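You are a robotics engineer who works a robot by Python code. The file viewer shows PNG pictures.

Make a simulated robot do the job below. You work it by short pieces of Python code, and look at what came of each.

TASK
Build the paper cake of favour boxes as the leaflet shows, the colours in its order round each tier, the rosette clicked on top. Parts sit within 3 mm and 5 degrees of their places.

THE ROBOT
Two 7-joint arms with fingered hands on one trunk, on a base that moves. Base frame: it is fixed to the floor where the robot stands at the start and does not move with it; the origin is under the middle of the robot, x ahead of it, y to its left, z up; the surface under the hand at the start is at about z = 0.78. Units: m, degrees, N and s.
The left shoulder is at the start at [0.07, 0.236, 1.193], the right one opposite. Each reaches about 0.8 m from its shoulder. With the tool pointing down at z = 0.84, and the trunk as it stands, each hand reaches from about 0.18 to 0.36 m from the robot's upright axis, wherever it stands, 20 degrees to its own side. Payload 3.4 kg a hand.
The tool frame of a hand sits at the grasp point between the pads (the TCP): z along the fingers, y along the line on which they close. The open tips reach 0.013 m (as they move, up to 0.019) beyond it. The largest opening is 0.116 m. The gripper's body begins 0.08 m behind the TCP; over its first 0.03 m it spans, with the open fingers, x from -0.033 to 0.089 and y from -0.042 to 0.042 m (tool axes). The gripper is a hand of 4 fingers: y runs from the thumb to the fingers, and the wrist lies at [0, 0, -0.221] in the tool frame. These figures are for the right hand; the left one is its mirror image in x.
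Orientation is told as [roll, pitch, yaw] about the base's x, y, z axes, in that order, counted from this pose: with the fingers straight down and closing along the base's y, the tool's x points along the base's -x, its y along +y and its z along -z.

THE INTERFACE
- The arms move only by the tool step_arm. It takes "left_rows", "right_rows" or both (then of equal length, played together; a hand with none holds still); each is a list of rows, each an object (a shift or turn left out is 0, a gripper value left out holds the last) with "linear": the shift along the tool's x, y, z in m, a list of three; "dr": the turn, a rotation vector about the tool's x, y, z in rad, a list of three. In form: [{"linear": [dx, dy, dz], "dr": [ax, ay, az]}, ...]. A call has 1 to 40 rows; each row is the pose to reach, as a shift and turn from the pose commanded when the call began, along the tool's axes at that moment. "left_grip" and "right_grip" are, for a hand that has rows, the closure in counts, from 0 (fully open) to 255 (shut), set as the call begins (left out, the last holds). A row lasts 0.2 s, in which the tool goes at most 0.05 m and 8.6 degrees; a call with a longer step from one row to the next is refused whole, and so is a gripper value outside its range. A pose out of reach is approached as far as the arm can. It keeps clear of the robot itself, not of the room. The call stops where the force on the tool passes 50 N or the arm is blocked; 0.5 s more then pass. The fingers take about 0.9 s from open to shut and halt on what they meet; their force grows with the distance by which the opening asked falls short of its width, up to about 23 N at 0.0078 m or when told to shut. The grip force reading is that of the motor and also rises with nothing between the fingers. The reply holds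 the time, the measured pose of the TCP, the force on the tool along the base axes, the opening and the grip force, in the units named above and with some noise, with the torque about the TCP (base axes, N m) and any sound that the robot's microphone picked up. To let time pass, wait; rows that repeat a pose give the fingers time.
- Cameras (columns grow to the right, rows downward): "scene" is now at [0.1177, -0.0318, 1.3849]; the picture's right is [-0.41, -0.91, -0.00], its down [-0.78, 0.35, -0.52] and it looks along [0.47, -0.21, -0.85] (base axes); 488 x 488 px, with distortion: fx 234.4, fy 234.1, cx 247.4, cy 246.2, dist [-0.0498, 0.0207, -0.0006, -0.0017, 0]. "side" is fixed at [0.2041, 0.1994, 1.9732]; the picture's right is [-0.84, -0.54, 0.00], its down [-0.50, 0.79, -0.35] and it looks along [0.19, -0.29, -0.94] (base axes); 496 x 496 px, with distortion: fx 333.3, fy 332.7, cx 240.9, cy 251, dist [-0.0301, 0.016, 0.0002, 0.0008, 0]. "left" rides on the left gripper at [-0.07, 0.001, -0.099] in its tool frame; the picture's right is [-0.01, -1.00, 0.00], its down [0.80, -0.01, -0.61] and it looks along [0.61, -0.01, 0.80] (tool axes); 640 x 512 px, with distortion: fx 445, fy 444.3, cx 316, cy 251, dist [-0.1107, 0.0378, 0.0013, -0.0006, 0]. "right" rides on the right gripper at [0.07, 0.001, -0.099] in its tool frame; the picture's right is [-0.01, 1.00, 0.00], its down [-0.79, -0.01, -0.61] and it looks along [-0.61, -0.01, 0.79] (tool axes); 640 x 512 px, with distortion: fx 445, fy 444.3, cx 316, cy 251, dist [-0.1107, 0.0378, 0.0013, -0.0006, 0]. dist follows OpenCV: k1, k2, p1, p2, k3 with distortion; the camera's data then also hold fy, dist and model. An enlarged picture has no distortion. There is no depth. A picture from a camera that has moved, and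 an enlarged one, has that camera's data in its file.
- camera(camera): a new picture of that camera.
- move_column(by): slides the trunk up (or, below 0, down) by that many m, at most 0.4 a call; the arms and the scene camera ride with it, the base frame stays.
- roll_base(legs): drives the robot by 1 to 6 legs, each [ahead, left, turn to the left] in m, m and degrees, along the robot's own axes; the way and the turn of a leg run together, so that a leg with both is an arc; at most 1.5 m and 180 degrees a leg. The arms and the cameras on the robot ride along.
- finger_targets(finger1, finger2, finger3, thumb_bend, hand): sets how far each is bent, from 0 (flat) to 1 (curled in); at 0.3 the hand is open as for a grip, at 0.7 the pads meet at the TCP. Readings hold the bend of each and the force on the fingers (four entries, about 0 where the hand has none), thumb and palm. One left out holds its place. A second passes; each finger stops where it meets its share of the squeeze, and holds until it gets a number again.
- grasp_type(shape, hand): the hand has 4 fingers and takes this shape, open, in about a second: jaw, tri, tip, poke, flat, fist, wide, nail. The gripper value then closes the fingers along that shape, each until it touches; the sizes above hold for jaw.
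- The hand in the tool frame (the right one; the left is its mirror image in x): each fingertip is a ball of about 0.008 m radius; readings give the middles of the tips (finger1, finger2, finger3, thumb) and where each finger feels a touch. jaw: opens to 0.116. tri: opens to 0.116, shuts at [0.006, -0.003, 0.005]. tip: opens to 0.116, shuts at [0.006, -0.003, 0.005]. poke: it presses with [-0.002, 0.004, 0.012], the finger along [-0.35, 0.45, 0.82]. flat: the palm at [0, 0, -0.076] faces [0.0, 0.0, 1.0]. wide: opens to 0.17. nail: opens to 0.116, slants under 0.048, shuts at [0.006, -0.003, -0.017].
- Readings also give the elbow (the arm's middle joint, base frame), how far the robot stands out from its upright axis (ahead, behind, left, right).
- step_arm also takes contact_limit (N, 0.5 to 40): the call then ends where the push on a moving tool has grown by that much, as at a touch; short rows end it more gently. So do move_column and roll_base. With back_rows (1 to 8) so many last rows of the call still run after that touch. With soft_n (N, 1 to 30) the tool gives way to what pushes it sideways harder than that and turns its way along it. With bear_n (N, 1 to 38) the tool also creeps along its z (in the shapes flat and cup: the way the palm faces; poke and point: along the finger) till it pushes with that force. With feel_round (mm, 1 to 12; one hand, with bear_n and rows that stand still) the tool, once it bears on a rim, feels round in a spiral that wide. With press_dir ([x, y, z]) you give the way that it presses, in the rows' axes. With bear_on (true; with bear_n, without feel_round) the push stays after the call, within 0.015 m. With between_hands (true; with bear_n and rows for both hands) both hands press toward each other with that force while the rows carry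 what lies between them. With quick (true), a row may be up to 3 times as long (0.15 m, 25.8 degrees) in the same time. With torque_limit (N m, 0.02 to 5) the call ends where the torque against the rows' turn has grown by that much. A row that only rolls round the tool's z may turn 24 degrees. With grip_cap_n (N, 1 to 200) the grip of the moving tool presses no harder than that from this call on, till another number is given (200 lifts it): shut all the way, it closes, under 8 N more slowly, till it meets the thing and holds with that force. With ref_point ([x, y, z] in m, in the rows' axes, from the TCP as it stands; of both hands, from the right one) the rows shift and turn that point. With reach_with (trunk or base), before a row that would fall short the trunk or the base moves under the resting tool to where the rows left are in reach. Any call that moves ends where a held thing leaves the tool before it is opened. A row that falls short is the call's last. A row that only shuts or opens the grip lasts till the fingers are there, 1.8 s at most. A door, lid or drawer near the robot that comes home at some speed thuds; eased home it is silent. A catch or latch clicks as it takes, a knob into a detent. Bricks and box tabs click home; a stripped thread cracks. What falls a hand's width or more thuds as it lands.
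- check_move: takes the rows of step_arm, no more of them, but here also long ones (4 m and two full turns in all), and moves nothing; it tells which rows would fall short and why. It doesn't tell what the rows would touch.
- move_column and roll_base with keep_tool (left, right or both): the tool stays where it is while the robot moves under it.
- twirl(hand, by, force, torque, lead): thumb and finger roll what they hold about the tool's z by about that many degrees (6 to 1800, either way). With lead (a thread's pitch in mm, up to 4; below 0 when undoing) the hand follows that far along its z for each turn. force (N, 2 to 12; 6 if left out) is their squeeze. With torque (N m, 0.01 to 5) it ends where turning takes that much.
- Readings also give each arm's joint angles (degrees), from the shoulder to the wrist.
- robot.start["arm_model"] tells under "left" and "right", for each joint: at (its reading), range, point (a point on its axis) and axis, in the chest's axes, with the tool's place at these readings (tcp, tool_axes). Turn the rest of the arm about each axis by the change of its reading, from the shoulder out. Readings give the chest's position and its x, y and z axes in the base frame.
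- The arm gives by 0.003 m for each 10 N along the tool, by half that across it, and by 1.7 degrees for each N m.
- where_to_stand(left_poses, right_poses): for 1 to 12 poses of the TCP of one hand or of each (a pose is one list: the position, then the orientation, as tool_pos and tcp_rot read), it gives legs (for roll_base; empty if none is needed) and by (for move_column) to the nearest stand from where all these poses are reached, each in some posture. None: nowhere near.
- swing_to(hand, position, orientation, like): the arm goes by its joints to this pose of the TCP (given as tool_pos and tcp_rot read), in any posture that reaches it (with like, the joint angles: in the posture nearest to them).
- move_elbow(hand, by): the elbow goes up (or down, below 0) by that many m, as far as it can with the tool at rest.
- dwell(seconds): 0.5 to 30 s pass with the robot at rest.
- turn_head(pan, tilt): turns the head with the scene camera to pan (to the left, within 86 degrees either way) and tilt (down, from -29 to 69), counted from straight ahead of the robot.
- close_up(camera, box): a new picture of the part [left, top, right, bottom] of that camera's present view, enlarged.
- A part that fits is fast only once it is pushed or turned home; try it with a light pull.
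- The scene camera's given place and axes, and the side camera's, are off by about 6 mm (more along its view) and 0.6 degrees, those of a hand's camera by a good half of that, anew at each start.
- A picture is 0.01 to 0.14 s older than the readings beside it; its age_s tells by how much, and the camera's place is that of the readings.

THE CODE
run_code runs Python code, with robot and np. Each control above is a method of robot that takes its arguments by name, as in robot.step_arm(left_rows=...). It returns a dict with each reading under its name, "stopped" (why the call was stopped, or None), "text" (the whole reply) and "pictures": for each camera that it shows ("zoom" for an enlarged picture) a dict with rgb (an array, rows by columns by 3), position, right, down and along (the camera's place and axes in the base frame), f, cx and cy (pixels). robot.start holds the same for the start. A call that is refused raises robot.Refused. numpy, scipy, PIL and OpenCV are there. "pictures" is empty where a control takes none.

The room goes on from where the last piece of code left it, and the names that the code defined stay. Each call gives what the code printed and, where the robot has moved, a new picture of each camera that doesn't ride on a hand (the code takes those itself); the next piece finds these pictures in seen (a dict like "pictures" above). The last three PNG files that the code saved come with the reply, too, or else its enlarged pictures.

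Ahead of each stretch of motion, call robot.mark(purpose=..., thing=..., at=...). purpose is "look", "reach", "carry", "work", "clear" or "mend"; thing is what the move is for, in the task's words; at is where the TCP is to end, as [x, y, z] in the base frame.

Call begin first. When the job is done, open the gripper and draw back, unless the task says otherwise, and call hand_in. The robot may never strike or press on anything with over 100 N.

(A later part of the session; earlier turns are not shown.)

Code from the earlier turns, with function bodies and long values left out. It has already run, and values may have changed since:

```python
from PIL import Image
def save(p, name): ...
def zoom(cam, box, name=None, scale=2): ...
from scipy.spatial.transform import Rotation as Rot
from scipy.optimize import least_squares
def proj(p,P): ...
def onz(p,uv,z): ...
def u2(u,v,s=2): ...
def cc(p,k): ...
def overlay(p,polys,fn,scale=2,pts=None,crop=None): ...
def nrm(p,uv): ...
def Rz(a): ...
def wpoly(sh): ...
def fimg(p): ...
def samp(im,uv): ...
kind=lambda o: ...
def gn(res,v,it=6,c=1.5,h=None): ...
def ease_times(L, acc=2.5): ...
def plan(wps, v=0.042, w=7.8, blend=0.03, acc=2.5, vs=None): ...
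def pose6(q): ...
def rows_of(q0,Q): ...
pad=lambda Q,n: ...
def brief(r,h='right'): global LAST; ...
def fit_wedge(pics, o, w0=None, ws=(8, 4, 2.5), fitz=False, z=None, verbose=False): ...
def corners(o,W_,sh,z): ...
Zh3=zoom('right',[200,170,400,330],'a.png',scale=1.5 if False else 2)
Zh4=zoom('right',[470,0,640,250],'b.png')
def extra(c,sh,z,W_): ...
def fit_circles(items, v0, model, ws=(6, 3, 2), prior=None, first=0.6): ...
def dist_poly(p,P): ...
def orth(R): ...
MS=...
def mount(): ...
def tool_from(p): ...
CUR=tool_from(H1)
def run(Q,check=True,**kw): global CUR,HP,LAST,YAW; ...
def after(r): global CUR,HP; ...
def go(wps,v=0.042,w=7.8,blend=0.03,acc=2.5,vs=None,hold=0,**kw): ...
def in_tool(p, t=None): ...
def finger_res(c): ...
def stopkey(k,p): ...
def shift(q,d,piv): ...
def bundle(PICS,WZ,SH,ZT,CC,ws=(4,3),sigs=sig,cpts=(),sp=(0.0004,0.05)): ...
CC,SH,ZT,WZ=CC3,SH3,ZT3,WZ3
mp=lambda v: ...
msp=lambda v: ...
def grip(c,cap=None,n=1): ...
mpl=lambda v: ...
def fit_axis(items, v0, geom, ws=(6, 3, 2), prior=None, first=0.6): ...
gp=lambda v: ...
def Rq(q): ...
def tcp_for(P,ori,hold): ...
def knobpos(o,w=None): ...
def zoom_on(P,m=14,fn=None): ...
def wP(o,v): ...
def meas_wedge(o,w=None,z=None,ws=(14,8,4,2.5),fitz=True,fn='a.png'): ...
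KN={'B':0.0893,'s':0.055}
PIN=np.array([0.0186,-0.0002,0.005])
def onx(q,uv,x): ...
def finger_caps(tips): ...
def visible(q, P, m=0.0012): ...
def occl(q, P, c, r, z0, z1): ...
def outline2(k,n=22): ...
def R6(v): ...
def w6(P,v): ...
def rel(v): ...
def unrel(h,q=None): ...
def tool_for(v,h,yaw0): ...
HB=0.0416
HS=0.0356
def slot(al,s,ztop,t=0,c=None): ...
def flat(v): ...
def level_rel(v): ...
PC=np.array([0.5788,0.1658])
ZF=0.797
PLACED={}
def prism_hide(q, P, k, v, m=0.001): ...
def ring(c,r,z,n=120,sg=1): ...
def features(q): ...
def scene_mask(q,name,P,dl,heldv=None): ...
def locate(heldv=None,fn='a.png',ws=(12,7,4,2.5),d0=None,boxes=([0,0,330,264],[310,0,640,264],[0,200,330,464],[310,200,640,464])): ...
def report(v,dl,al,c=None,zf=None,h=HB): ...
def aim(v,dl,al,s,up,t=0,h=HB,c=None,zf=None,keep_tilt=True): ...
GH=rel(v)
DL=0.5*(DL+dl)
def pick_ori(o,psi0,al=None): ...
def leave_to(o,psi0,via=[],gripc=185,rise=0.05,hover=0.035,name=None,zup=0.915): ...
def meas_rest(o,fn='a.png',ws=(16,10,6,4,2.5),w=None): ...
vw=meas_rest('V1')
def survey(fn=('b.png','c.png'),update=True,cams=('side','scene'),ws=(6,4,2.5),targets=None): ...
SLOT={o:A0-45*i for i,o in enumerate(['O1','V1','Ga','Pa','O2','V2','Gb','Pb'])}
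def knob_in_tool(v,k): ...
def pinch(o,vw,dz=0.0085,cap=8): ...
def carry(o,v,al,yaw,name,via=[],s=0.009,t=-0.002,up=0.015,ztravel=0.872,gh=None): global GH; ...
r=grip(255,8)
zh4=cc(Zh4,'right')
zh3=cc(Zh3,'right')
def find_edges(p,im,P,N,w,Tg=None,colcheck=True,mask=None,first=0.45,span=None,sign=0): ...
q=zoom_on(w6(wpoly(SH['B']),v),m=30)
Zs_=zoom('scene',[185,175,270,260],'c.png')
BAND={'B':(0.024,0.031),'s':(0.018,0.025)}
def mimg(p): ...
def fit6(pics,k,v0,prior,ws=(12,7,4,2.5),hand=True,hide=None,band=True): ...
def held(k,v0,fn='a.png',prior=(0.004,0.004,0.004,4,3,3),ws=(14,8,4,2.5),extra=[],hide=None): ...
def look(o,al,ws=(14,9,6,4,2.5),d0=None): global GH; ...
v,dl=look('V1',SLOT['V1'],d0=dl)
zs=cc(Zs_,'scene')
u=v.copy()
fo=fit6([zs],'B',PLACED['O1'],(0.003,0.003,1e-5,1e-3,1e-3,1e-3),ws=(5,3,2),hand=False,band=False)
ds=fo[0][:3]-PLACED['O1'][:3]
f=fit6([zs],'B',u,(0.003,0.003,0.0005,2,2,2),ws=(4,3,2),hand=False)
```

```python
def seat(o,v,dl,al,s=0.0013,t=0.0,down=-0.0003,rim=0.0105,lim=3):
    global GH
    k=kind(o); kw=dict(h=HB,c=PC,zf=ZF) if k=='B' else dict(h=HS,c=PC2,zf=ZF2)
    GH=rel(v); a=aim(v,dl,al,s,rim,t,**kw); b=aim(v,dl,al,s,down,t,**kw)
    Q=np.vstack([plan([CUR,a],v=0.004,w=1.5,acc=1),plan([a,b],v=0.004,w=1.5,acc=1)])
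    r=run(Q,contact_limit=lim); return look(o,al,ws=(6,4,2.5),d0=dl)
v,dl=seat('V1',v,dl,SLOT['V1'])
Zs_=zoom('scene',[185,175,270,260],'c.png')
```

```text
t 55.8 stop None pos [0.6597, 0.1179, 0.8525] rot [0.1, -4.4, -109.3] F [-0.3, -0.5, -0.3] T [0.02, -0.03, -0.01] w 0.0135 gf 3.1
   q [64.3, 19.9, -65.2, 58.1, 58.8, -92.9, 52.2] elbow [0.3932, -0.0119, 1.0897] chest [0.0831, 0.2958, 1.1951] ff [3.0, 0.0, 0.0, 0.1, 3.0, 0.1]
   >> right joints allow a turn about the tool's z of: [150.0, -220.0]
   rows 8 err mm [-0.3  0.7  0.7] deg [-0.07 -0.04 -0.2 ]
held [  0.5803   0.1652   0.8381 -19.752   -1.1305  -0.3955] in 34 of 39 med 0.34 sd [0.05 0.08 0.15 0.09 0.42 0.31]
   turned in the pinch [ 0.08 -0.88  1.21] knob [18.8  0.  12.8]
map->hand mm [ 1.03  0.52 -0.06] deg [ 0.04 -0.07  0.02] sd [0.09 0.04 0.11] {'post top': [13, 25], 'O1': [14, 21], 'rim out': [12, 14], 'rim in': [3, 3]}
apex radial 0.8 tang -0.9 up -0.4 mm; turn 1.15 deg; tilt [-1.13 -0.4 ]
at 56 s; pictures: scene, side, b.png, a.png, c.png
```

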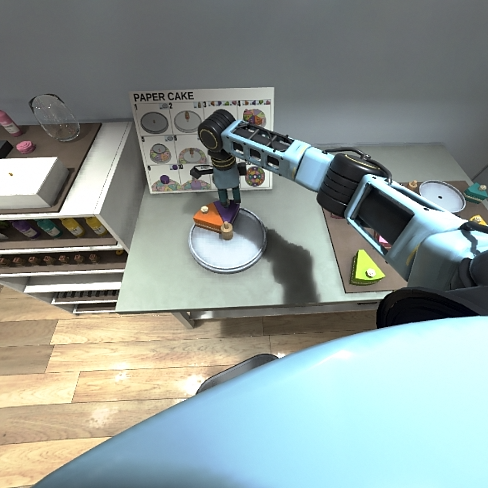

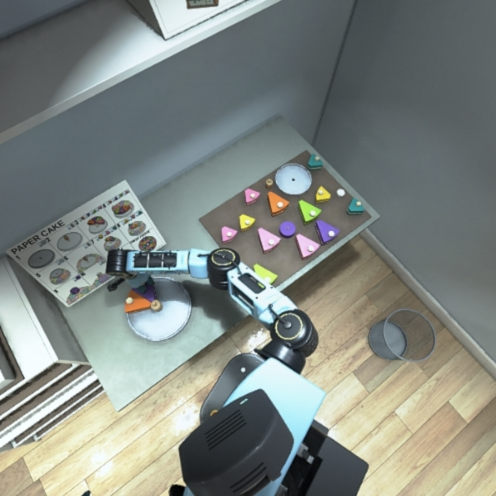

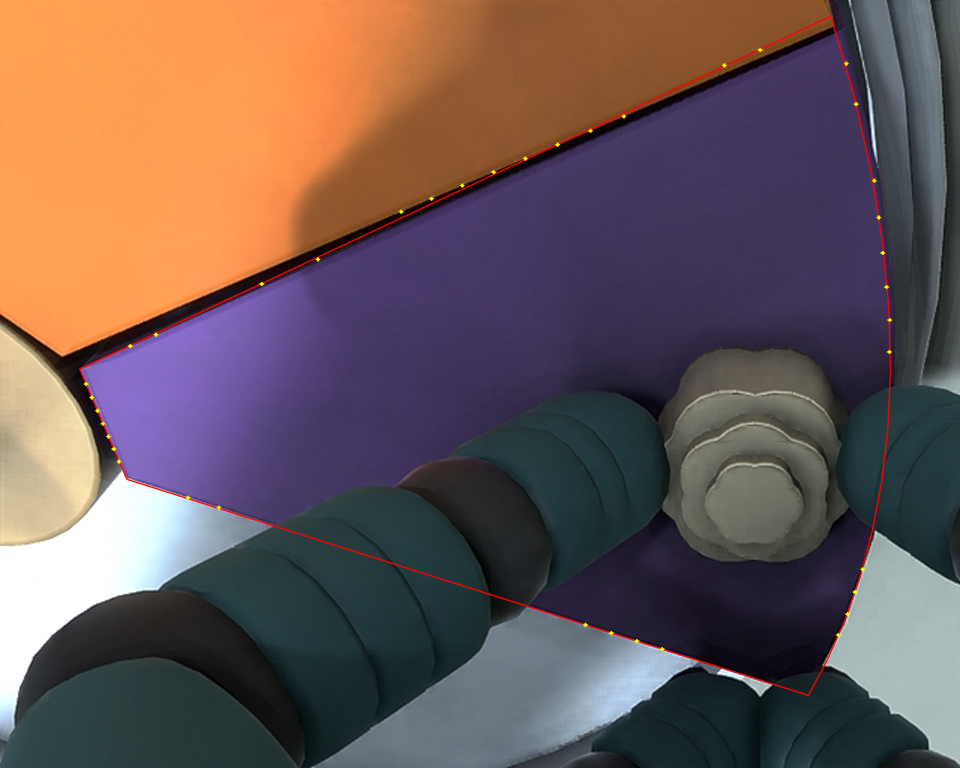

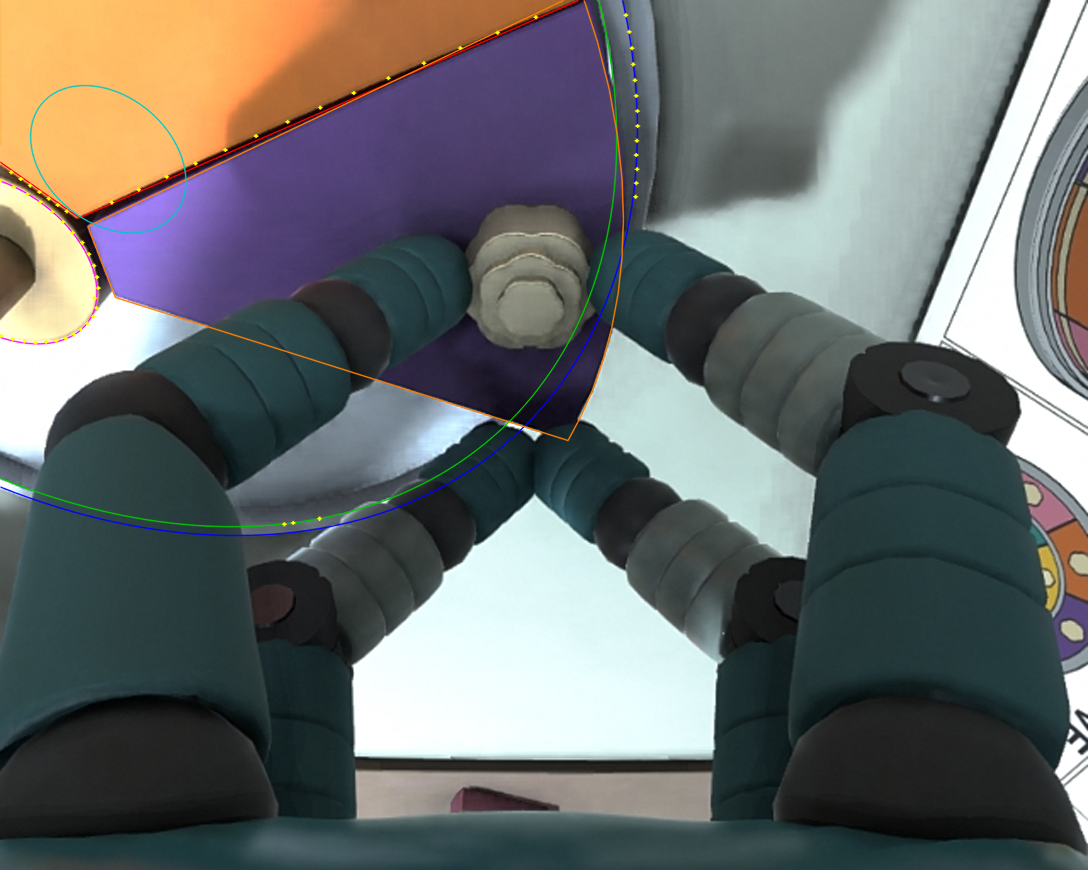

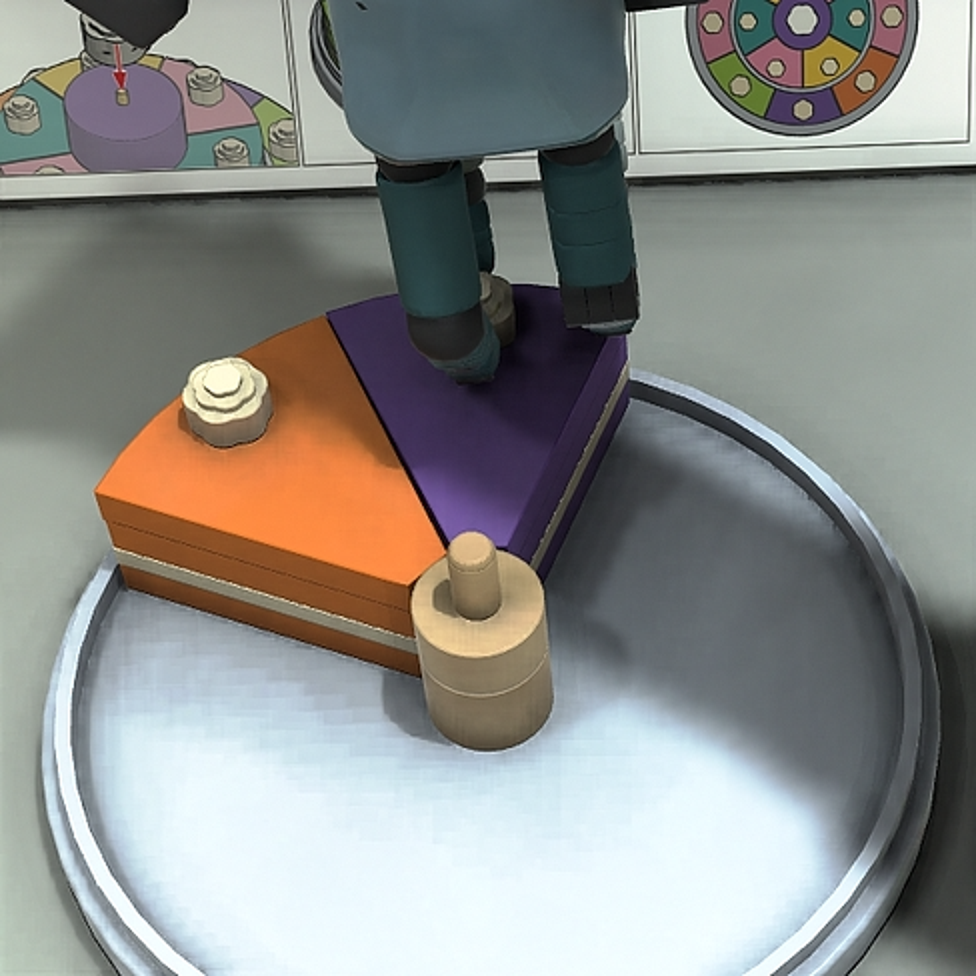

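```python
def look(o,al,ws=(14,9,6,4,2.5),d0=None,prior=(0.004,0.004,0.004,4,3,3),lws=(12,7,4,2.5)):
    global GH
    k=kind(o); d=DL if d0 is None else d0
    def hide(q,P):
        h=np.zeros(len(P),bool)
        for o2,u in PLACED.items():
            u=u.copy(); u[:3]+=d; h|=prism_hide(q,P,kind(o2),u,0.0006)
        return h
    v=held(k,unrel(GH),'b.png',ws=ws,hide=hide,prior=prior); g=rel(v); print('   turned in the pinch',np.round(np.degrees(Rot.from_matrix(GH[1].T@g[1]).as_rotvec()),2),'knob',np.round(knob_in_tool(v,k)*1000,1)); GH=g
    dl=locate((k,v),d0=d0,ws=lws); report(v,dl,al,*((PC,ZF,HB) if k=='B' else (PC2,ZF2,HS))); return v,dl
def seat(o,v,dl,al,s=0.0013,t=0.0,down=-0.0003,rim=0.0105,lim=3):
    global GH
    k=kind(o); kw=dict(h=HB,c=PC,zf=ZF) if k=='B' else dict(h=HS,c=PC2,zf=ZF2)
    GH=rel(v); a=aim(v,dl,al,s,rim,t,**kw); b=aim(v,dl,al,s,down,t,**kw)
    Q=np.vstack([plan([CUR,a],v=0.004,w=1.5,acc=1),plan([a,b],v=0.004,w=1.5,acc=1)])
    r=run(Q,contact_limit=lim); return look(o,al,ws=(3,2),d0=dl,prior=(0.001,0.001,0.001,1,0.5,0.5),lws=(8,4,2.5,2))
def placed(o):
    k=kind(o); PLACED[o]=slot(SLOT[o],0.0012,ZF+HB) if k=='B' else slot(SLOT[o],0.0012,ZF2+HS,c=PC2)
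def pinch(o,vw,dz=0.0089,cap=8,n=5):
    global TB
    k=kind(o); kn=w6(np.array([[KN[k],0,0]]),vw)[0]; ori=pick_ori(o,CUR[3],vw[3])
    tg=tcp_for(kn+[0,0,dz],ori,PIN); t1=tg.copy(); t1[2]+=0.013
    go([t1,tg],v=0.011,blend=0.01,acc=1.5)
    v=held(k,vw,'a.png',prior=(0.003,0.003,0.002,2,0.1,0.1),ws=(8,5,2.5)); kn=w6(np.array([[KN[k],0,0]]),v)[0]
    TB=held(k,v,'a.png',ws=(4,2.5))[4:]
    e=Rz(CUR[3]).T@(CUR[:3]+Rq(CUR)@PIN-kn); print('   tips from knob foot mm (across, along, up)',np.round(e*1000,1))
    if abs(e[0])>0.0016 or abs(e[1])>0.003 or e[2]>0.0102: raise RuntimeError('tips off the knob')
    r=grip(255,cap,n)
    if min(r['right_finger forces'][0],r['right_finger forces'][4])<2.5: r=grip(255,cap)
    if min(r['right_finger forces'][0],r['right_finger forces'][4])<2.5: raise RuntimeError('weak grip')
    v=held(k,v,'a.png',ws=(8,5,2.5)); print('   knob in tool',np.round(knob_in_tool(v,k)*1000,1)); return v
placed('V1'); SLOT.update({'G2':SLOT['Ga'],'P2':SLOT['Pa'],'G1':SLOT['Gb'],'P1':SLOT['Pb']})
r=leave_to('G2',-111,name='green wedge box')
vw=meas_rest('G2'); _=survey()
```

```text
t 62.4 stop None pos [0.2852, -0.4528, 0.8677] rot [0.2, -3.6, -111.1] F [-0.1, -0.1, -0.7] T [0.02, 0.01, 0.0] w 0.033 gf 0.1
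   q [46.0, 102.4, -85.9, 60.6, 116.0, -60.0, -26.3] elbow [0.1284, -0.2151, 1.2181] chest [0.082, 0.2934, 1.1973] ff [0.0, 0.1, 0.0, 0.1, 0.0, 0.1]
   >> right joints allow a turn about the tool's z of: [200.0, -140.0]
   rows 24 err mm [ 3.  -1.4 -2.9] deg [0.1  0.22 0.24]
held [  0.3732  -0.4671   0.8307 158.8166   0.4508  -0.0476] in 89 of 97 med 0.59 sd [0.03 0.06 0.11 0.05 0.07 0.08]
   from map mm [ 0.8 -0.2  0.6] deg -0.09
side plate shift mm [-0.09  0.14] in 212 of 212
   O1 radial 1.1 tang 0.8 (knob 0.0) turn -0.50 in 106 of 106
   V1 radial 1.7 tang 0.0 (knob 0.4) turn 0.22 in 111 of 112
scene plate shift mm [0.35 0.36] in 256 of 273
   O1 radial 1.3 tang 0.7 (knob -0.0) turn -0.47 in 103 of 103
   V1 radial 1.7 tang -0.0 (knob 0.3) turn 0.22 in 97 of 98
at 62 s; pictures: scene, side, a.png, b.png, c.png
```

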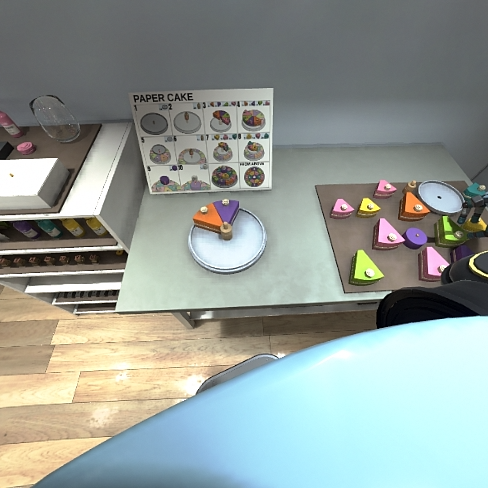

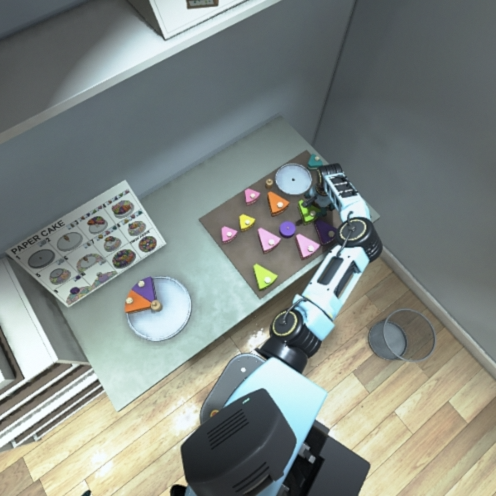

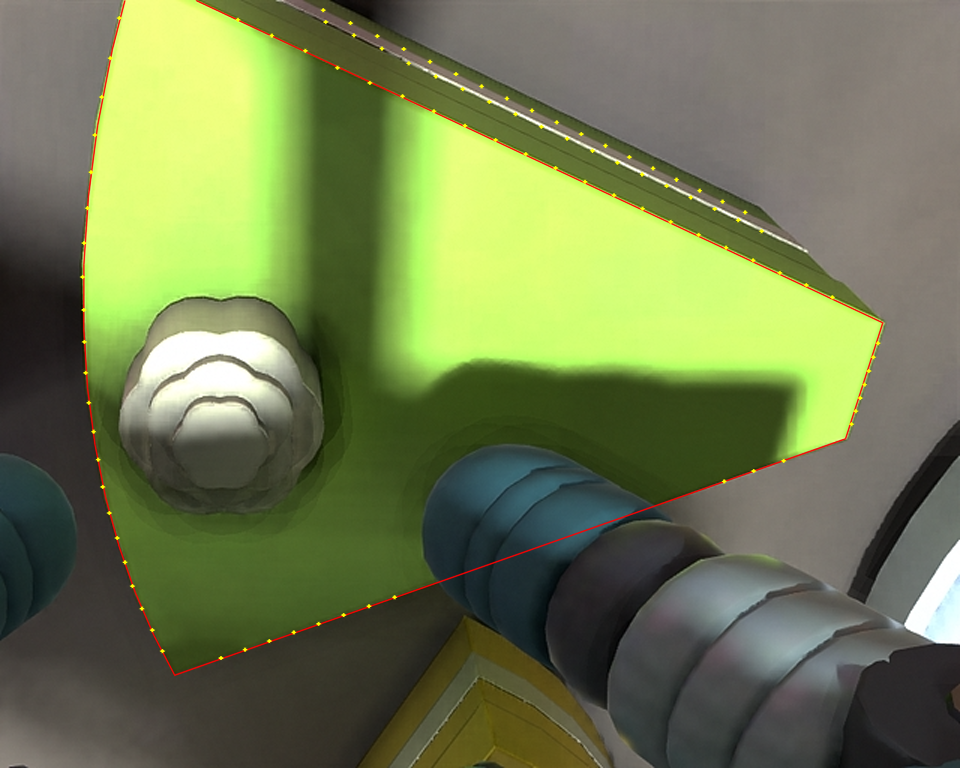

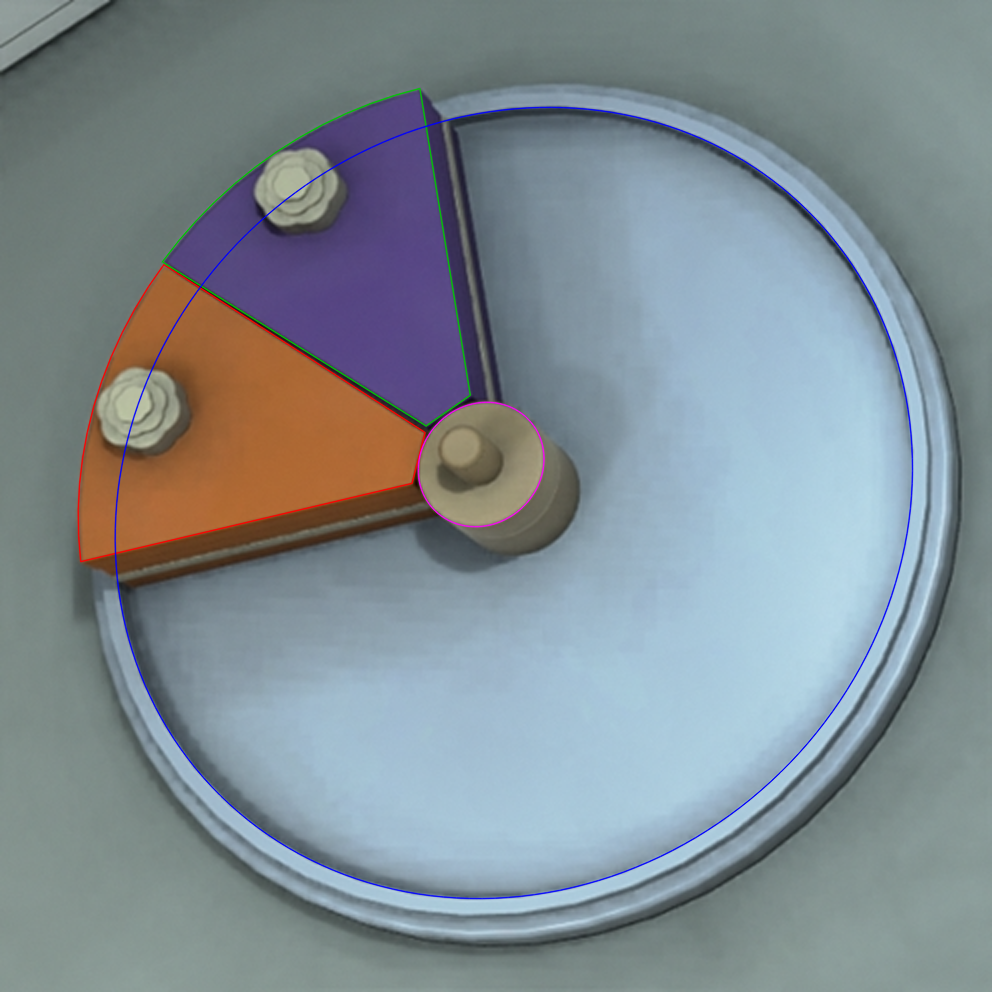

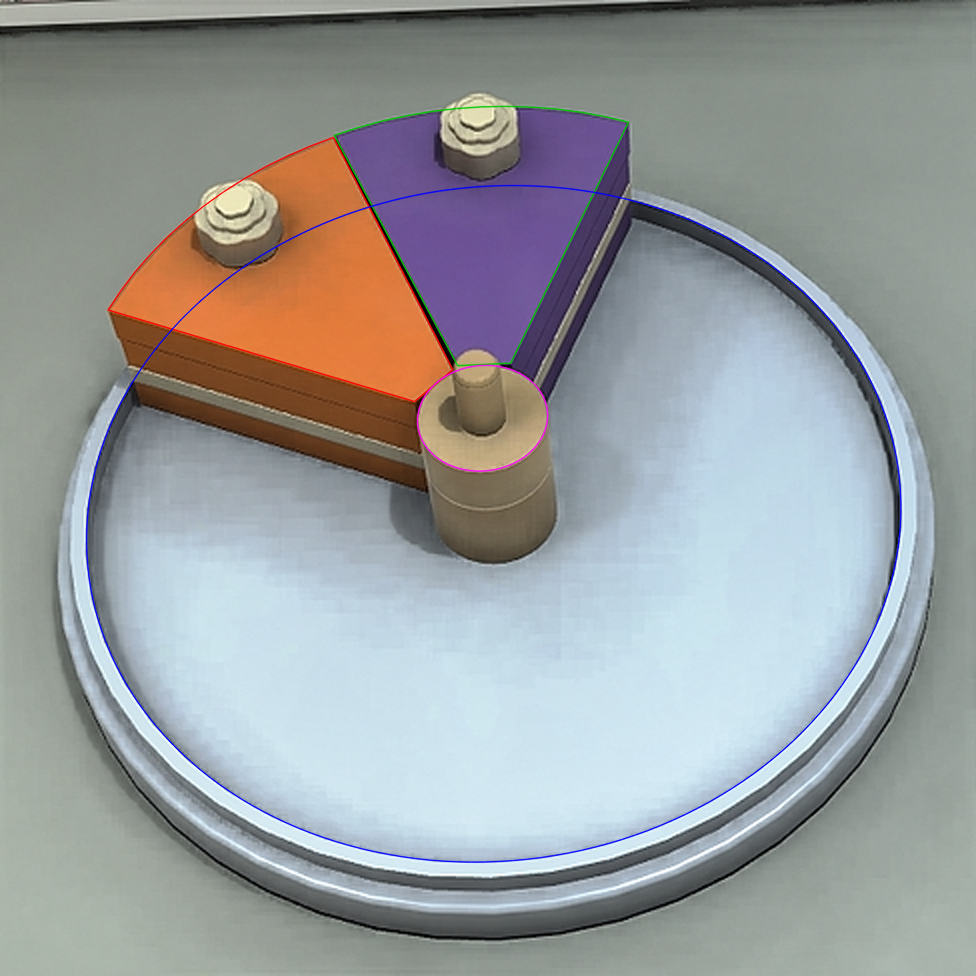

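```python
import inspect
BOFF=-0.0003
def fit6(pics,k,v0,prior,ws=(12,7,4,2.5),hand=True,hide=None,band=True):
    v=np.array(v0,float); v0=v.copy(); P,N=outline2(k); prior=np.array(prior,float); TG=np.cross([0,0,1.],N); dn=np.tile([0,0,-1.],(len(P),1))
    for w in ws:
        M=[]
        for q in pics:
            R=R6(v); Pw=w6(P,v); D=q['position']-Pw; fac=((N@R.T)*D).sum(1)/np.linalg.norm(D,axis=1)
            def vis(Pw):
                m=visible(q,Pw) if hand else np.ones(len(P),bool)
                m&=~occl(q,Pw,w6(np.array([[KN[k],0,0]]),v)[0],0.0125 if k=='B' else 0.0105,v[2],v[2]+0.015)
                return m if hide is None else m&~hide(q,Pw)
            mk_=vis(Pw)
            if band and w>4.5: mk_&=fac<0.12
            e,n,okk=find_edges(q,fimg(q),Pw,N@R.T,w,Tg=TG@R.T,colcheck=False,mask=mk_,first=0.5 if hand else 0.33,span=5 if hand else 2)
            if okk.sum()>=4: M.append((q,e[okk],n[okk],P[okk],0.7))
            if band:
                for d,sg in zip(BAND[k],(1,-1)):
                    Pb=P+[0,0,-d]+N*BOFF; Pw=w6(Pb,v); mk_=vis(Pw)&(fac>0.12)
                    e,n,okk=find_edges(q,mimg(q),Pw,dn@R.T,w,Tg=TG@R.T,colcheck=False,mask=mk_,first=0.95,span=5 if hand else 2,sign=sg)
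                    if okk.sum()>=4: M.append((q,e[okk],n[okk],Pb[okk],1.4))
        def res(u):
            r=np.concatenate([((proj(q,w6(Pl,u))-e)*n).sum(1)/s for q,e,n,Pl,s in M]); return np.r_[r,(u-v0)/prior],len(r)
        v,r,cov=gn(res,v,c=max(1,w/2))
    return v,int((np.abs(r[:-6])<2).sum()),len(r)-6,float(np.median(np.abs(r[:-6]))*0.7),M,np.sqrt(np.diag(cov))
vw=meas_rest('G2')
v=pinch('G2',vw)
v,dl=carry('G2',v,SLOT['G2'],24,'green wedge box')
```

```text
held [  0.3733  -0.467    0.831  158.8669   0.0999  -0.0184] in 97 of 97 med 0.17 sd [0.03 0.05 0.09 0.05 0.07 0.08]
   from map mm [ 0.9 -0.   0.9] deg -0.04
t 63.5 stop None pos [0.2823, -0.4512, 0.8463] rot [-0.2, -4.1, -111.0] F [0.2, 0.5, -0.4] T [-0.01, -0.01, -0.01] w 0.033 gf 0.0
   q [45.1, 100.1, -88.5, 59.3, 117.3, -57.1, -26.5] elbow [0.1337, -0.217, 1.2148] chest [0.082, 0.2934, 1.1973] ff [0.0, 0.0, 0.0, 0.0, 0.1, 0.1]
   >> right joints allow a turn about the tool's z of: [200.0, -140.0]
   rows 4 err mm [-1.7  0.9  0.3] deg [ 0.09 -0.37 -0.13]
held [  0.3719  -0.4665   0.8309 158.8397   0.1649  -0.0121] in 102 of 103 med 0.2 sd [0.03 0.05 0.08 0.04 0.07 0.08]
held [  0.3719  -0.4665   0.831  158.866    0.2879   0.1097] in 103 of 103 med 0.19 sd [0.03 0.06 0.13 0.05 0.12 0.15]
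   tips from knob foot mm (across, along, up) [-0.2 -0.5  9.3]
t 65.8 stop None pos [0.282, -0.451, 0.8466] rot [-0.3, -4.2, -111.0] F [0.4, 0.4, 0.4] T [0.0, 0.03, -0.01] w 0.014 gf 7.7
   q [45.1, 100.2, -88.5, 59.3, 117.3, -57.1, -26.5] elbow [0.1333, -0.2167, 1.2113] chest [0.082, 0.2936, 1.1973] ff [0.7, 0.0, 0.0, 0.1, 0.6, 0.0]
   >> right joints allow a turn about the tool's z of: [200.0, -140.0]
   tips [[0.0191, 0.0169, 0.0046], [-0.0195, 0.0071, 0.0047], [-0.0185, -0.0079, 0.0054], [0.0193, -0.0189, 0.0034]]
t 66.4 stop None pos [0.2821, -0.4511, 0.8462] rot [-0.3, -4.2, -111.0] F [0.2, 0.7, -0.9] T [0.04, -0.01, -0.02] w 0.0141 gf 8.1
   q [45.1, 100.1, -88.5, 59.3, 117.3, -57.1, -26.5] elbow [0.1333, -0.2167, 1.2113] chest [0.082, 0.2934, 1.1973] ff [6.2, 0.1, 0.1, 0.0, 6.2, 0.0]
   >> right joints allow a turn about the tool's z of: [200.0, -140.0]
   tips [[0.0195, 0.0144, 0.0042], [-0.0188, 0.0055, 0.0039], [-0.0193, -0.0071, 0.0033], [0.019, -0.0176, 0.0035]]
held [  0.3704  -0.4663   0.8309 159.001    0.3249  -0.108 ] in 90 of 90 med 0.16 sd [0.03 0.06 0.13 0.06 0.12 0.18]
   knob in tool [18.4 -1.  14. ]
t 71.1 stop stopped in row 22 (right hand): the held thing left the tool; the commanded pose is now the measured one pos [0.5957, 0.023, 0.9313] rot [-0.3, -4.0, 9.1] F [-0.4, 0.7, -0.1] T [0.02, -0.06, -0.02] w 0.0003 gf 0.1
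   q [60.8, 51.2, -58.8, 95.1, 70.3, -95.6, -61.9] elbow [0.3251, -0.1383, 1.1136] chest [0.0807, 0.2942, 1.1939] ff [0.1, 0.0, 0.0, 0.1, 0.0, 0.0]
   >> right joints allow a turn about the tool's z of: [240.0, -110.0]
   >> stopped in row 22 (right hand): the held thing left the tool; the commanded pose is now the measured one
   rows 25 err mm [-39.1 -61.3  63.5] deg [-14.88  -0.1    0.21]
held [  0.5594   0.1053   0.9106 -75.7093  -0.5882 -10.5353] in 8 of 9 med 0.58 sd [0.67 0.18 0.77 1.17 2.56 0.65]
   turned in the pinch [  0.09 -10.47   4.99] knob [13.9  0.9  4.1]
map->hand mm [ 0.4  -1.97  0.11] deg [ 0.2  -0.12  0.17] sd [0.3  0.23 0.27] {'rim out': [6, 6], 'post top': [29, 29], 'post foot': [17, 17], 'peg': [5, 9], 'O1': [4, 11], 'V1': [3, 13]}
apex radial 45.3 tang -42.0 up 71.9 mm; turn -9.81 deg; tilt [ -0.59 -10.54]
at 71 s; pictures: scene, side, b.png, a.png
```

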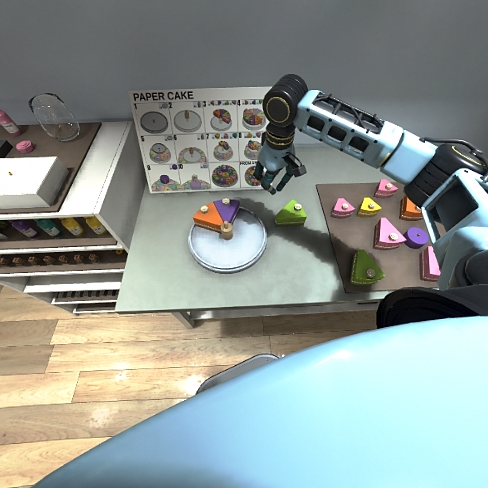

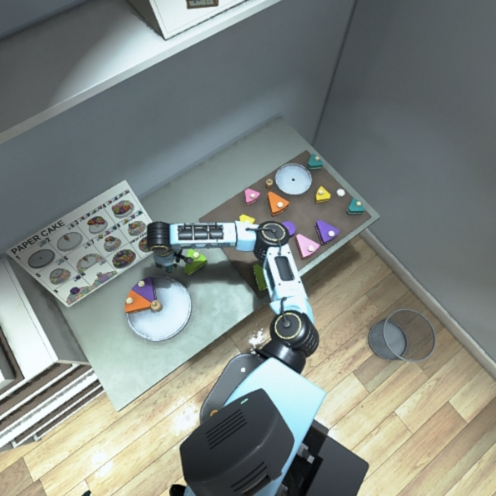

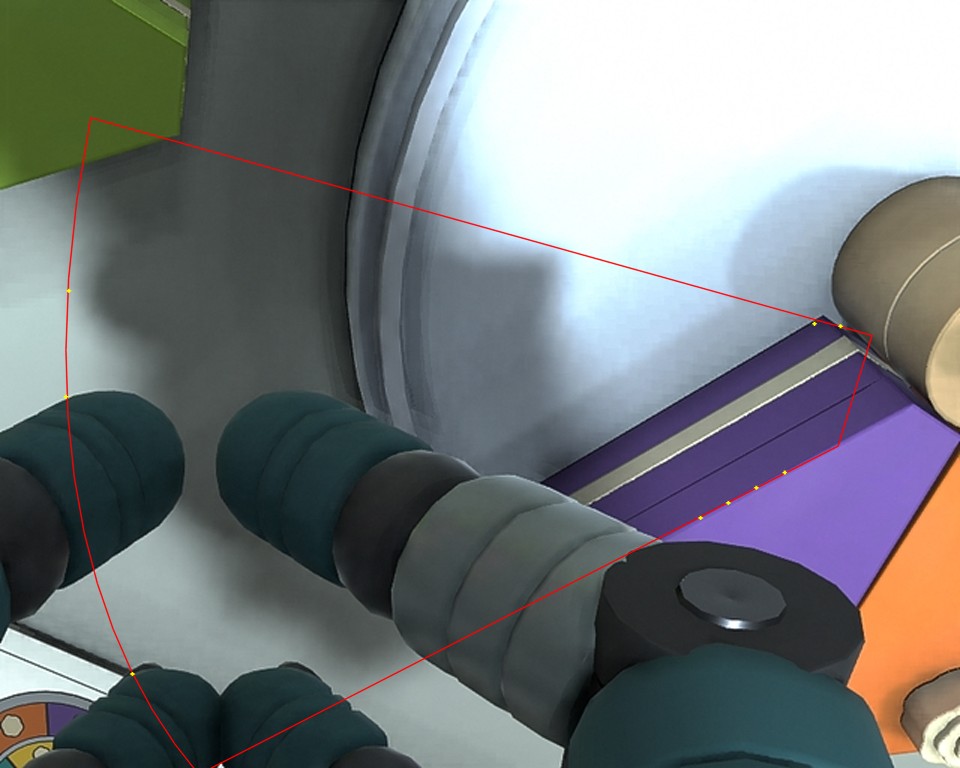

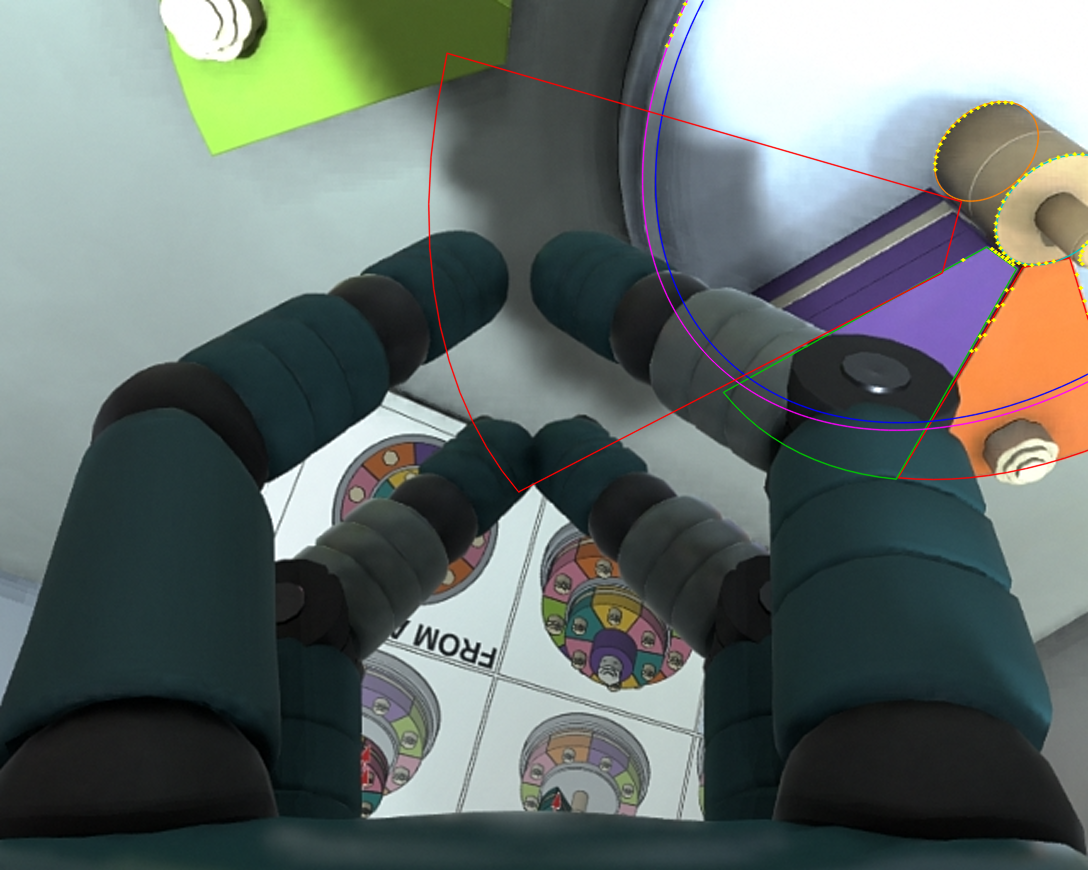

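```python
print(len(MS))
for i,(t,R,p) in enumerate(MS): print(i,t,end=' | ')
def crop(i,b=(235,95,395,215),s=4): return np.asarray(Image.fromarray(np.asarray(MS[i][2]['rgb']).astype(np.uint8)).crop(b).resize(((b[2]-b[0])*s,(b[3]-b[1])*s),Image.BICUBIC))
n=len(MS)
idx=[i for i,(t,R,p) in enumerate(MS) if abs(t[0]-0.4775)<1e-6 or abs(t[0]-0.679)<1e-6 or abs(t[0]-0.3163)<1e-6 or abs(t[0]-0.6652)<1e-6 or abs(t[0]-0.282)<1e-6 or abs(t[0]-0.2821)<1e-6]
print(idx)
Image.fromarray(np.vstack([np.hstack([crop(idx[2*j]),crop(idx[2*j+1])]) for j in range(3)])).save('a.png')
Zs_=zoom('scene',[262,180,330,245],'b.png'); Zt=zoom('side',[175,140,390,310],'c.png')
```

```text
30
0 [ 0.2788 -0.3856  1.0948] | 1 [ 0.172  -0.4951  0.8846] | 2 [ 0.2317 -0.5272  0.8774] | 3 [ 0.227  -0.5249  0.8259] | 4 [ 0.227  -0.525   0.8259] | 5 [ 0.4886 -0.1378  0.9158] | 6 [0.5697 0.1567 0.915 ] | 7 [0.5792 0.1661 0.8613] | 8 [0.5811 0.1665 0.8308] | 9 [0.55   0.0913 0.9147] | 10 [0.5478 0.0911 0.9136] | 11 [ 0.4705 -0.1554  0.8719] | 12 [ 0.4781 -0.1601  0.844 ] | 13 [ 0.4776 -0.1596  0.8441] | 14 [ 0.4775 -0.1598  0.8436] | 15 [0.679  0.1857 0.8676] | 16 [0.6719 0.1853 0.8625] | 17 [0.6699 0.1853 0.8519] | 18 [0.6703 0.1854 0.8515] | 19 [ 0.3175 -0.1918  0.87  ] | 20 [ 0.3162 -0.1896  0.845 ] | 21 [ 0.3162 -0.1894  0.8452] | 22 [ 0.3163 -0.1895  0.8448] | 23 [0.6652 0.113  0.8646] | 24 [0.6597 0.1179 0.8525] | 25 [ 0.2852 -0.4528  0.8677] | 26 [ 0.2823 -0.4512  0.8463] | 27 [ 0.282  -0.451   0.8466] | 28 [ 0.2821 -0.4511  0.8462] | 29 [0.5957 0.023  0.9313] | [14, 15, 22, 23, 27, 28]
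at 71 s; pictures: a.png, b.png, c.png
```

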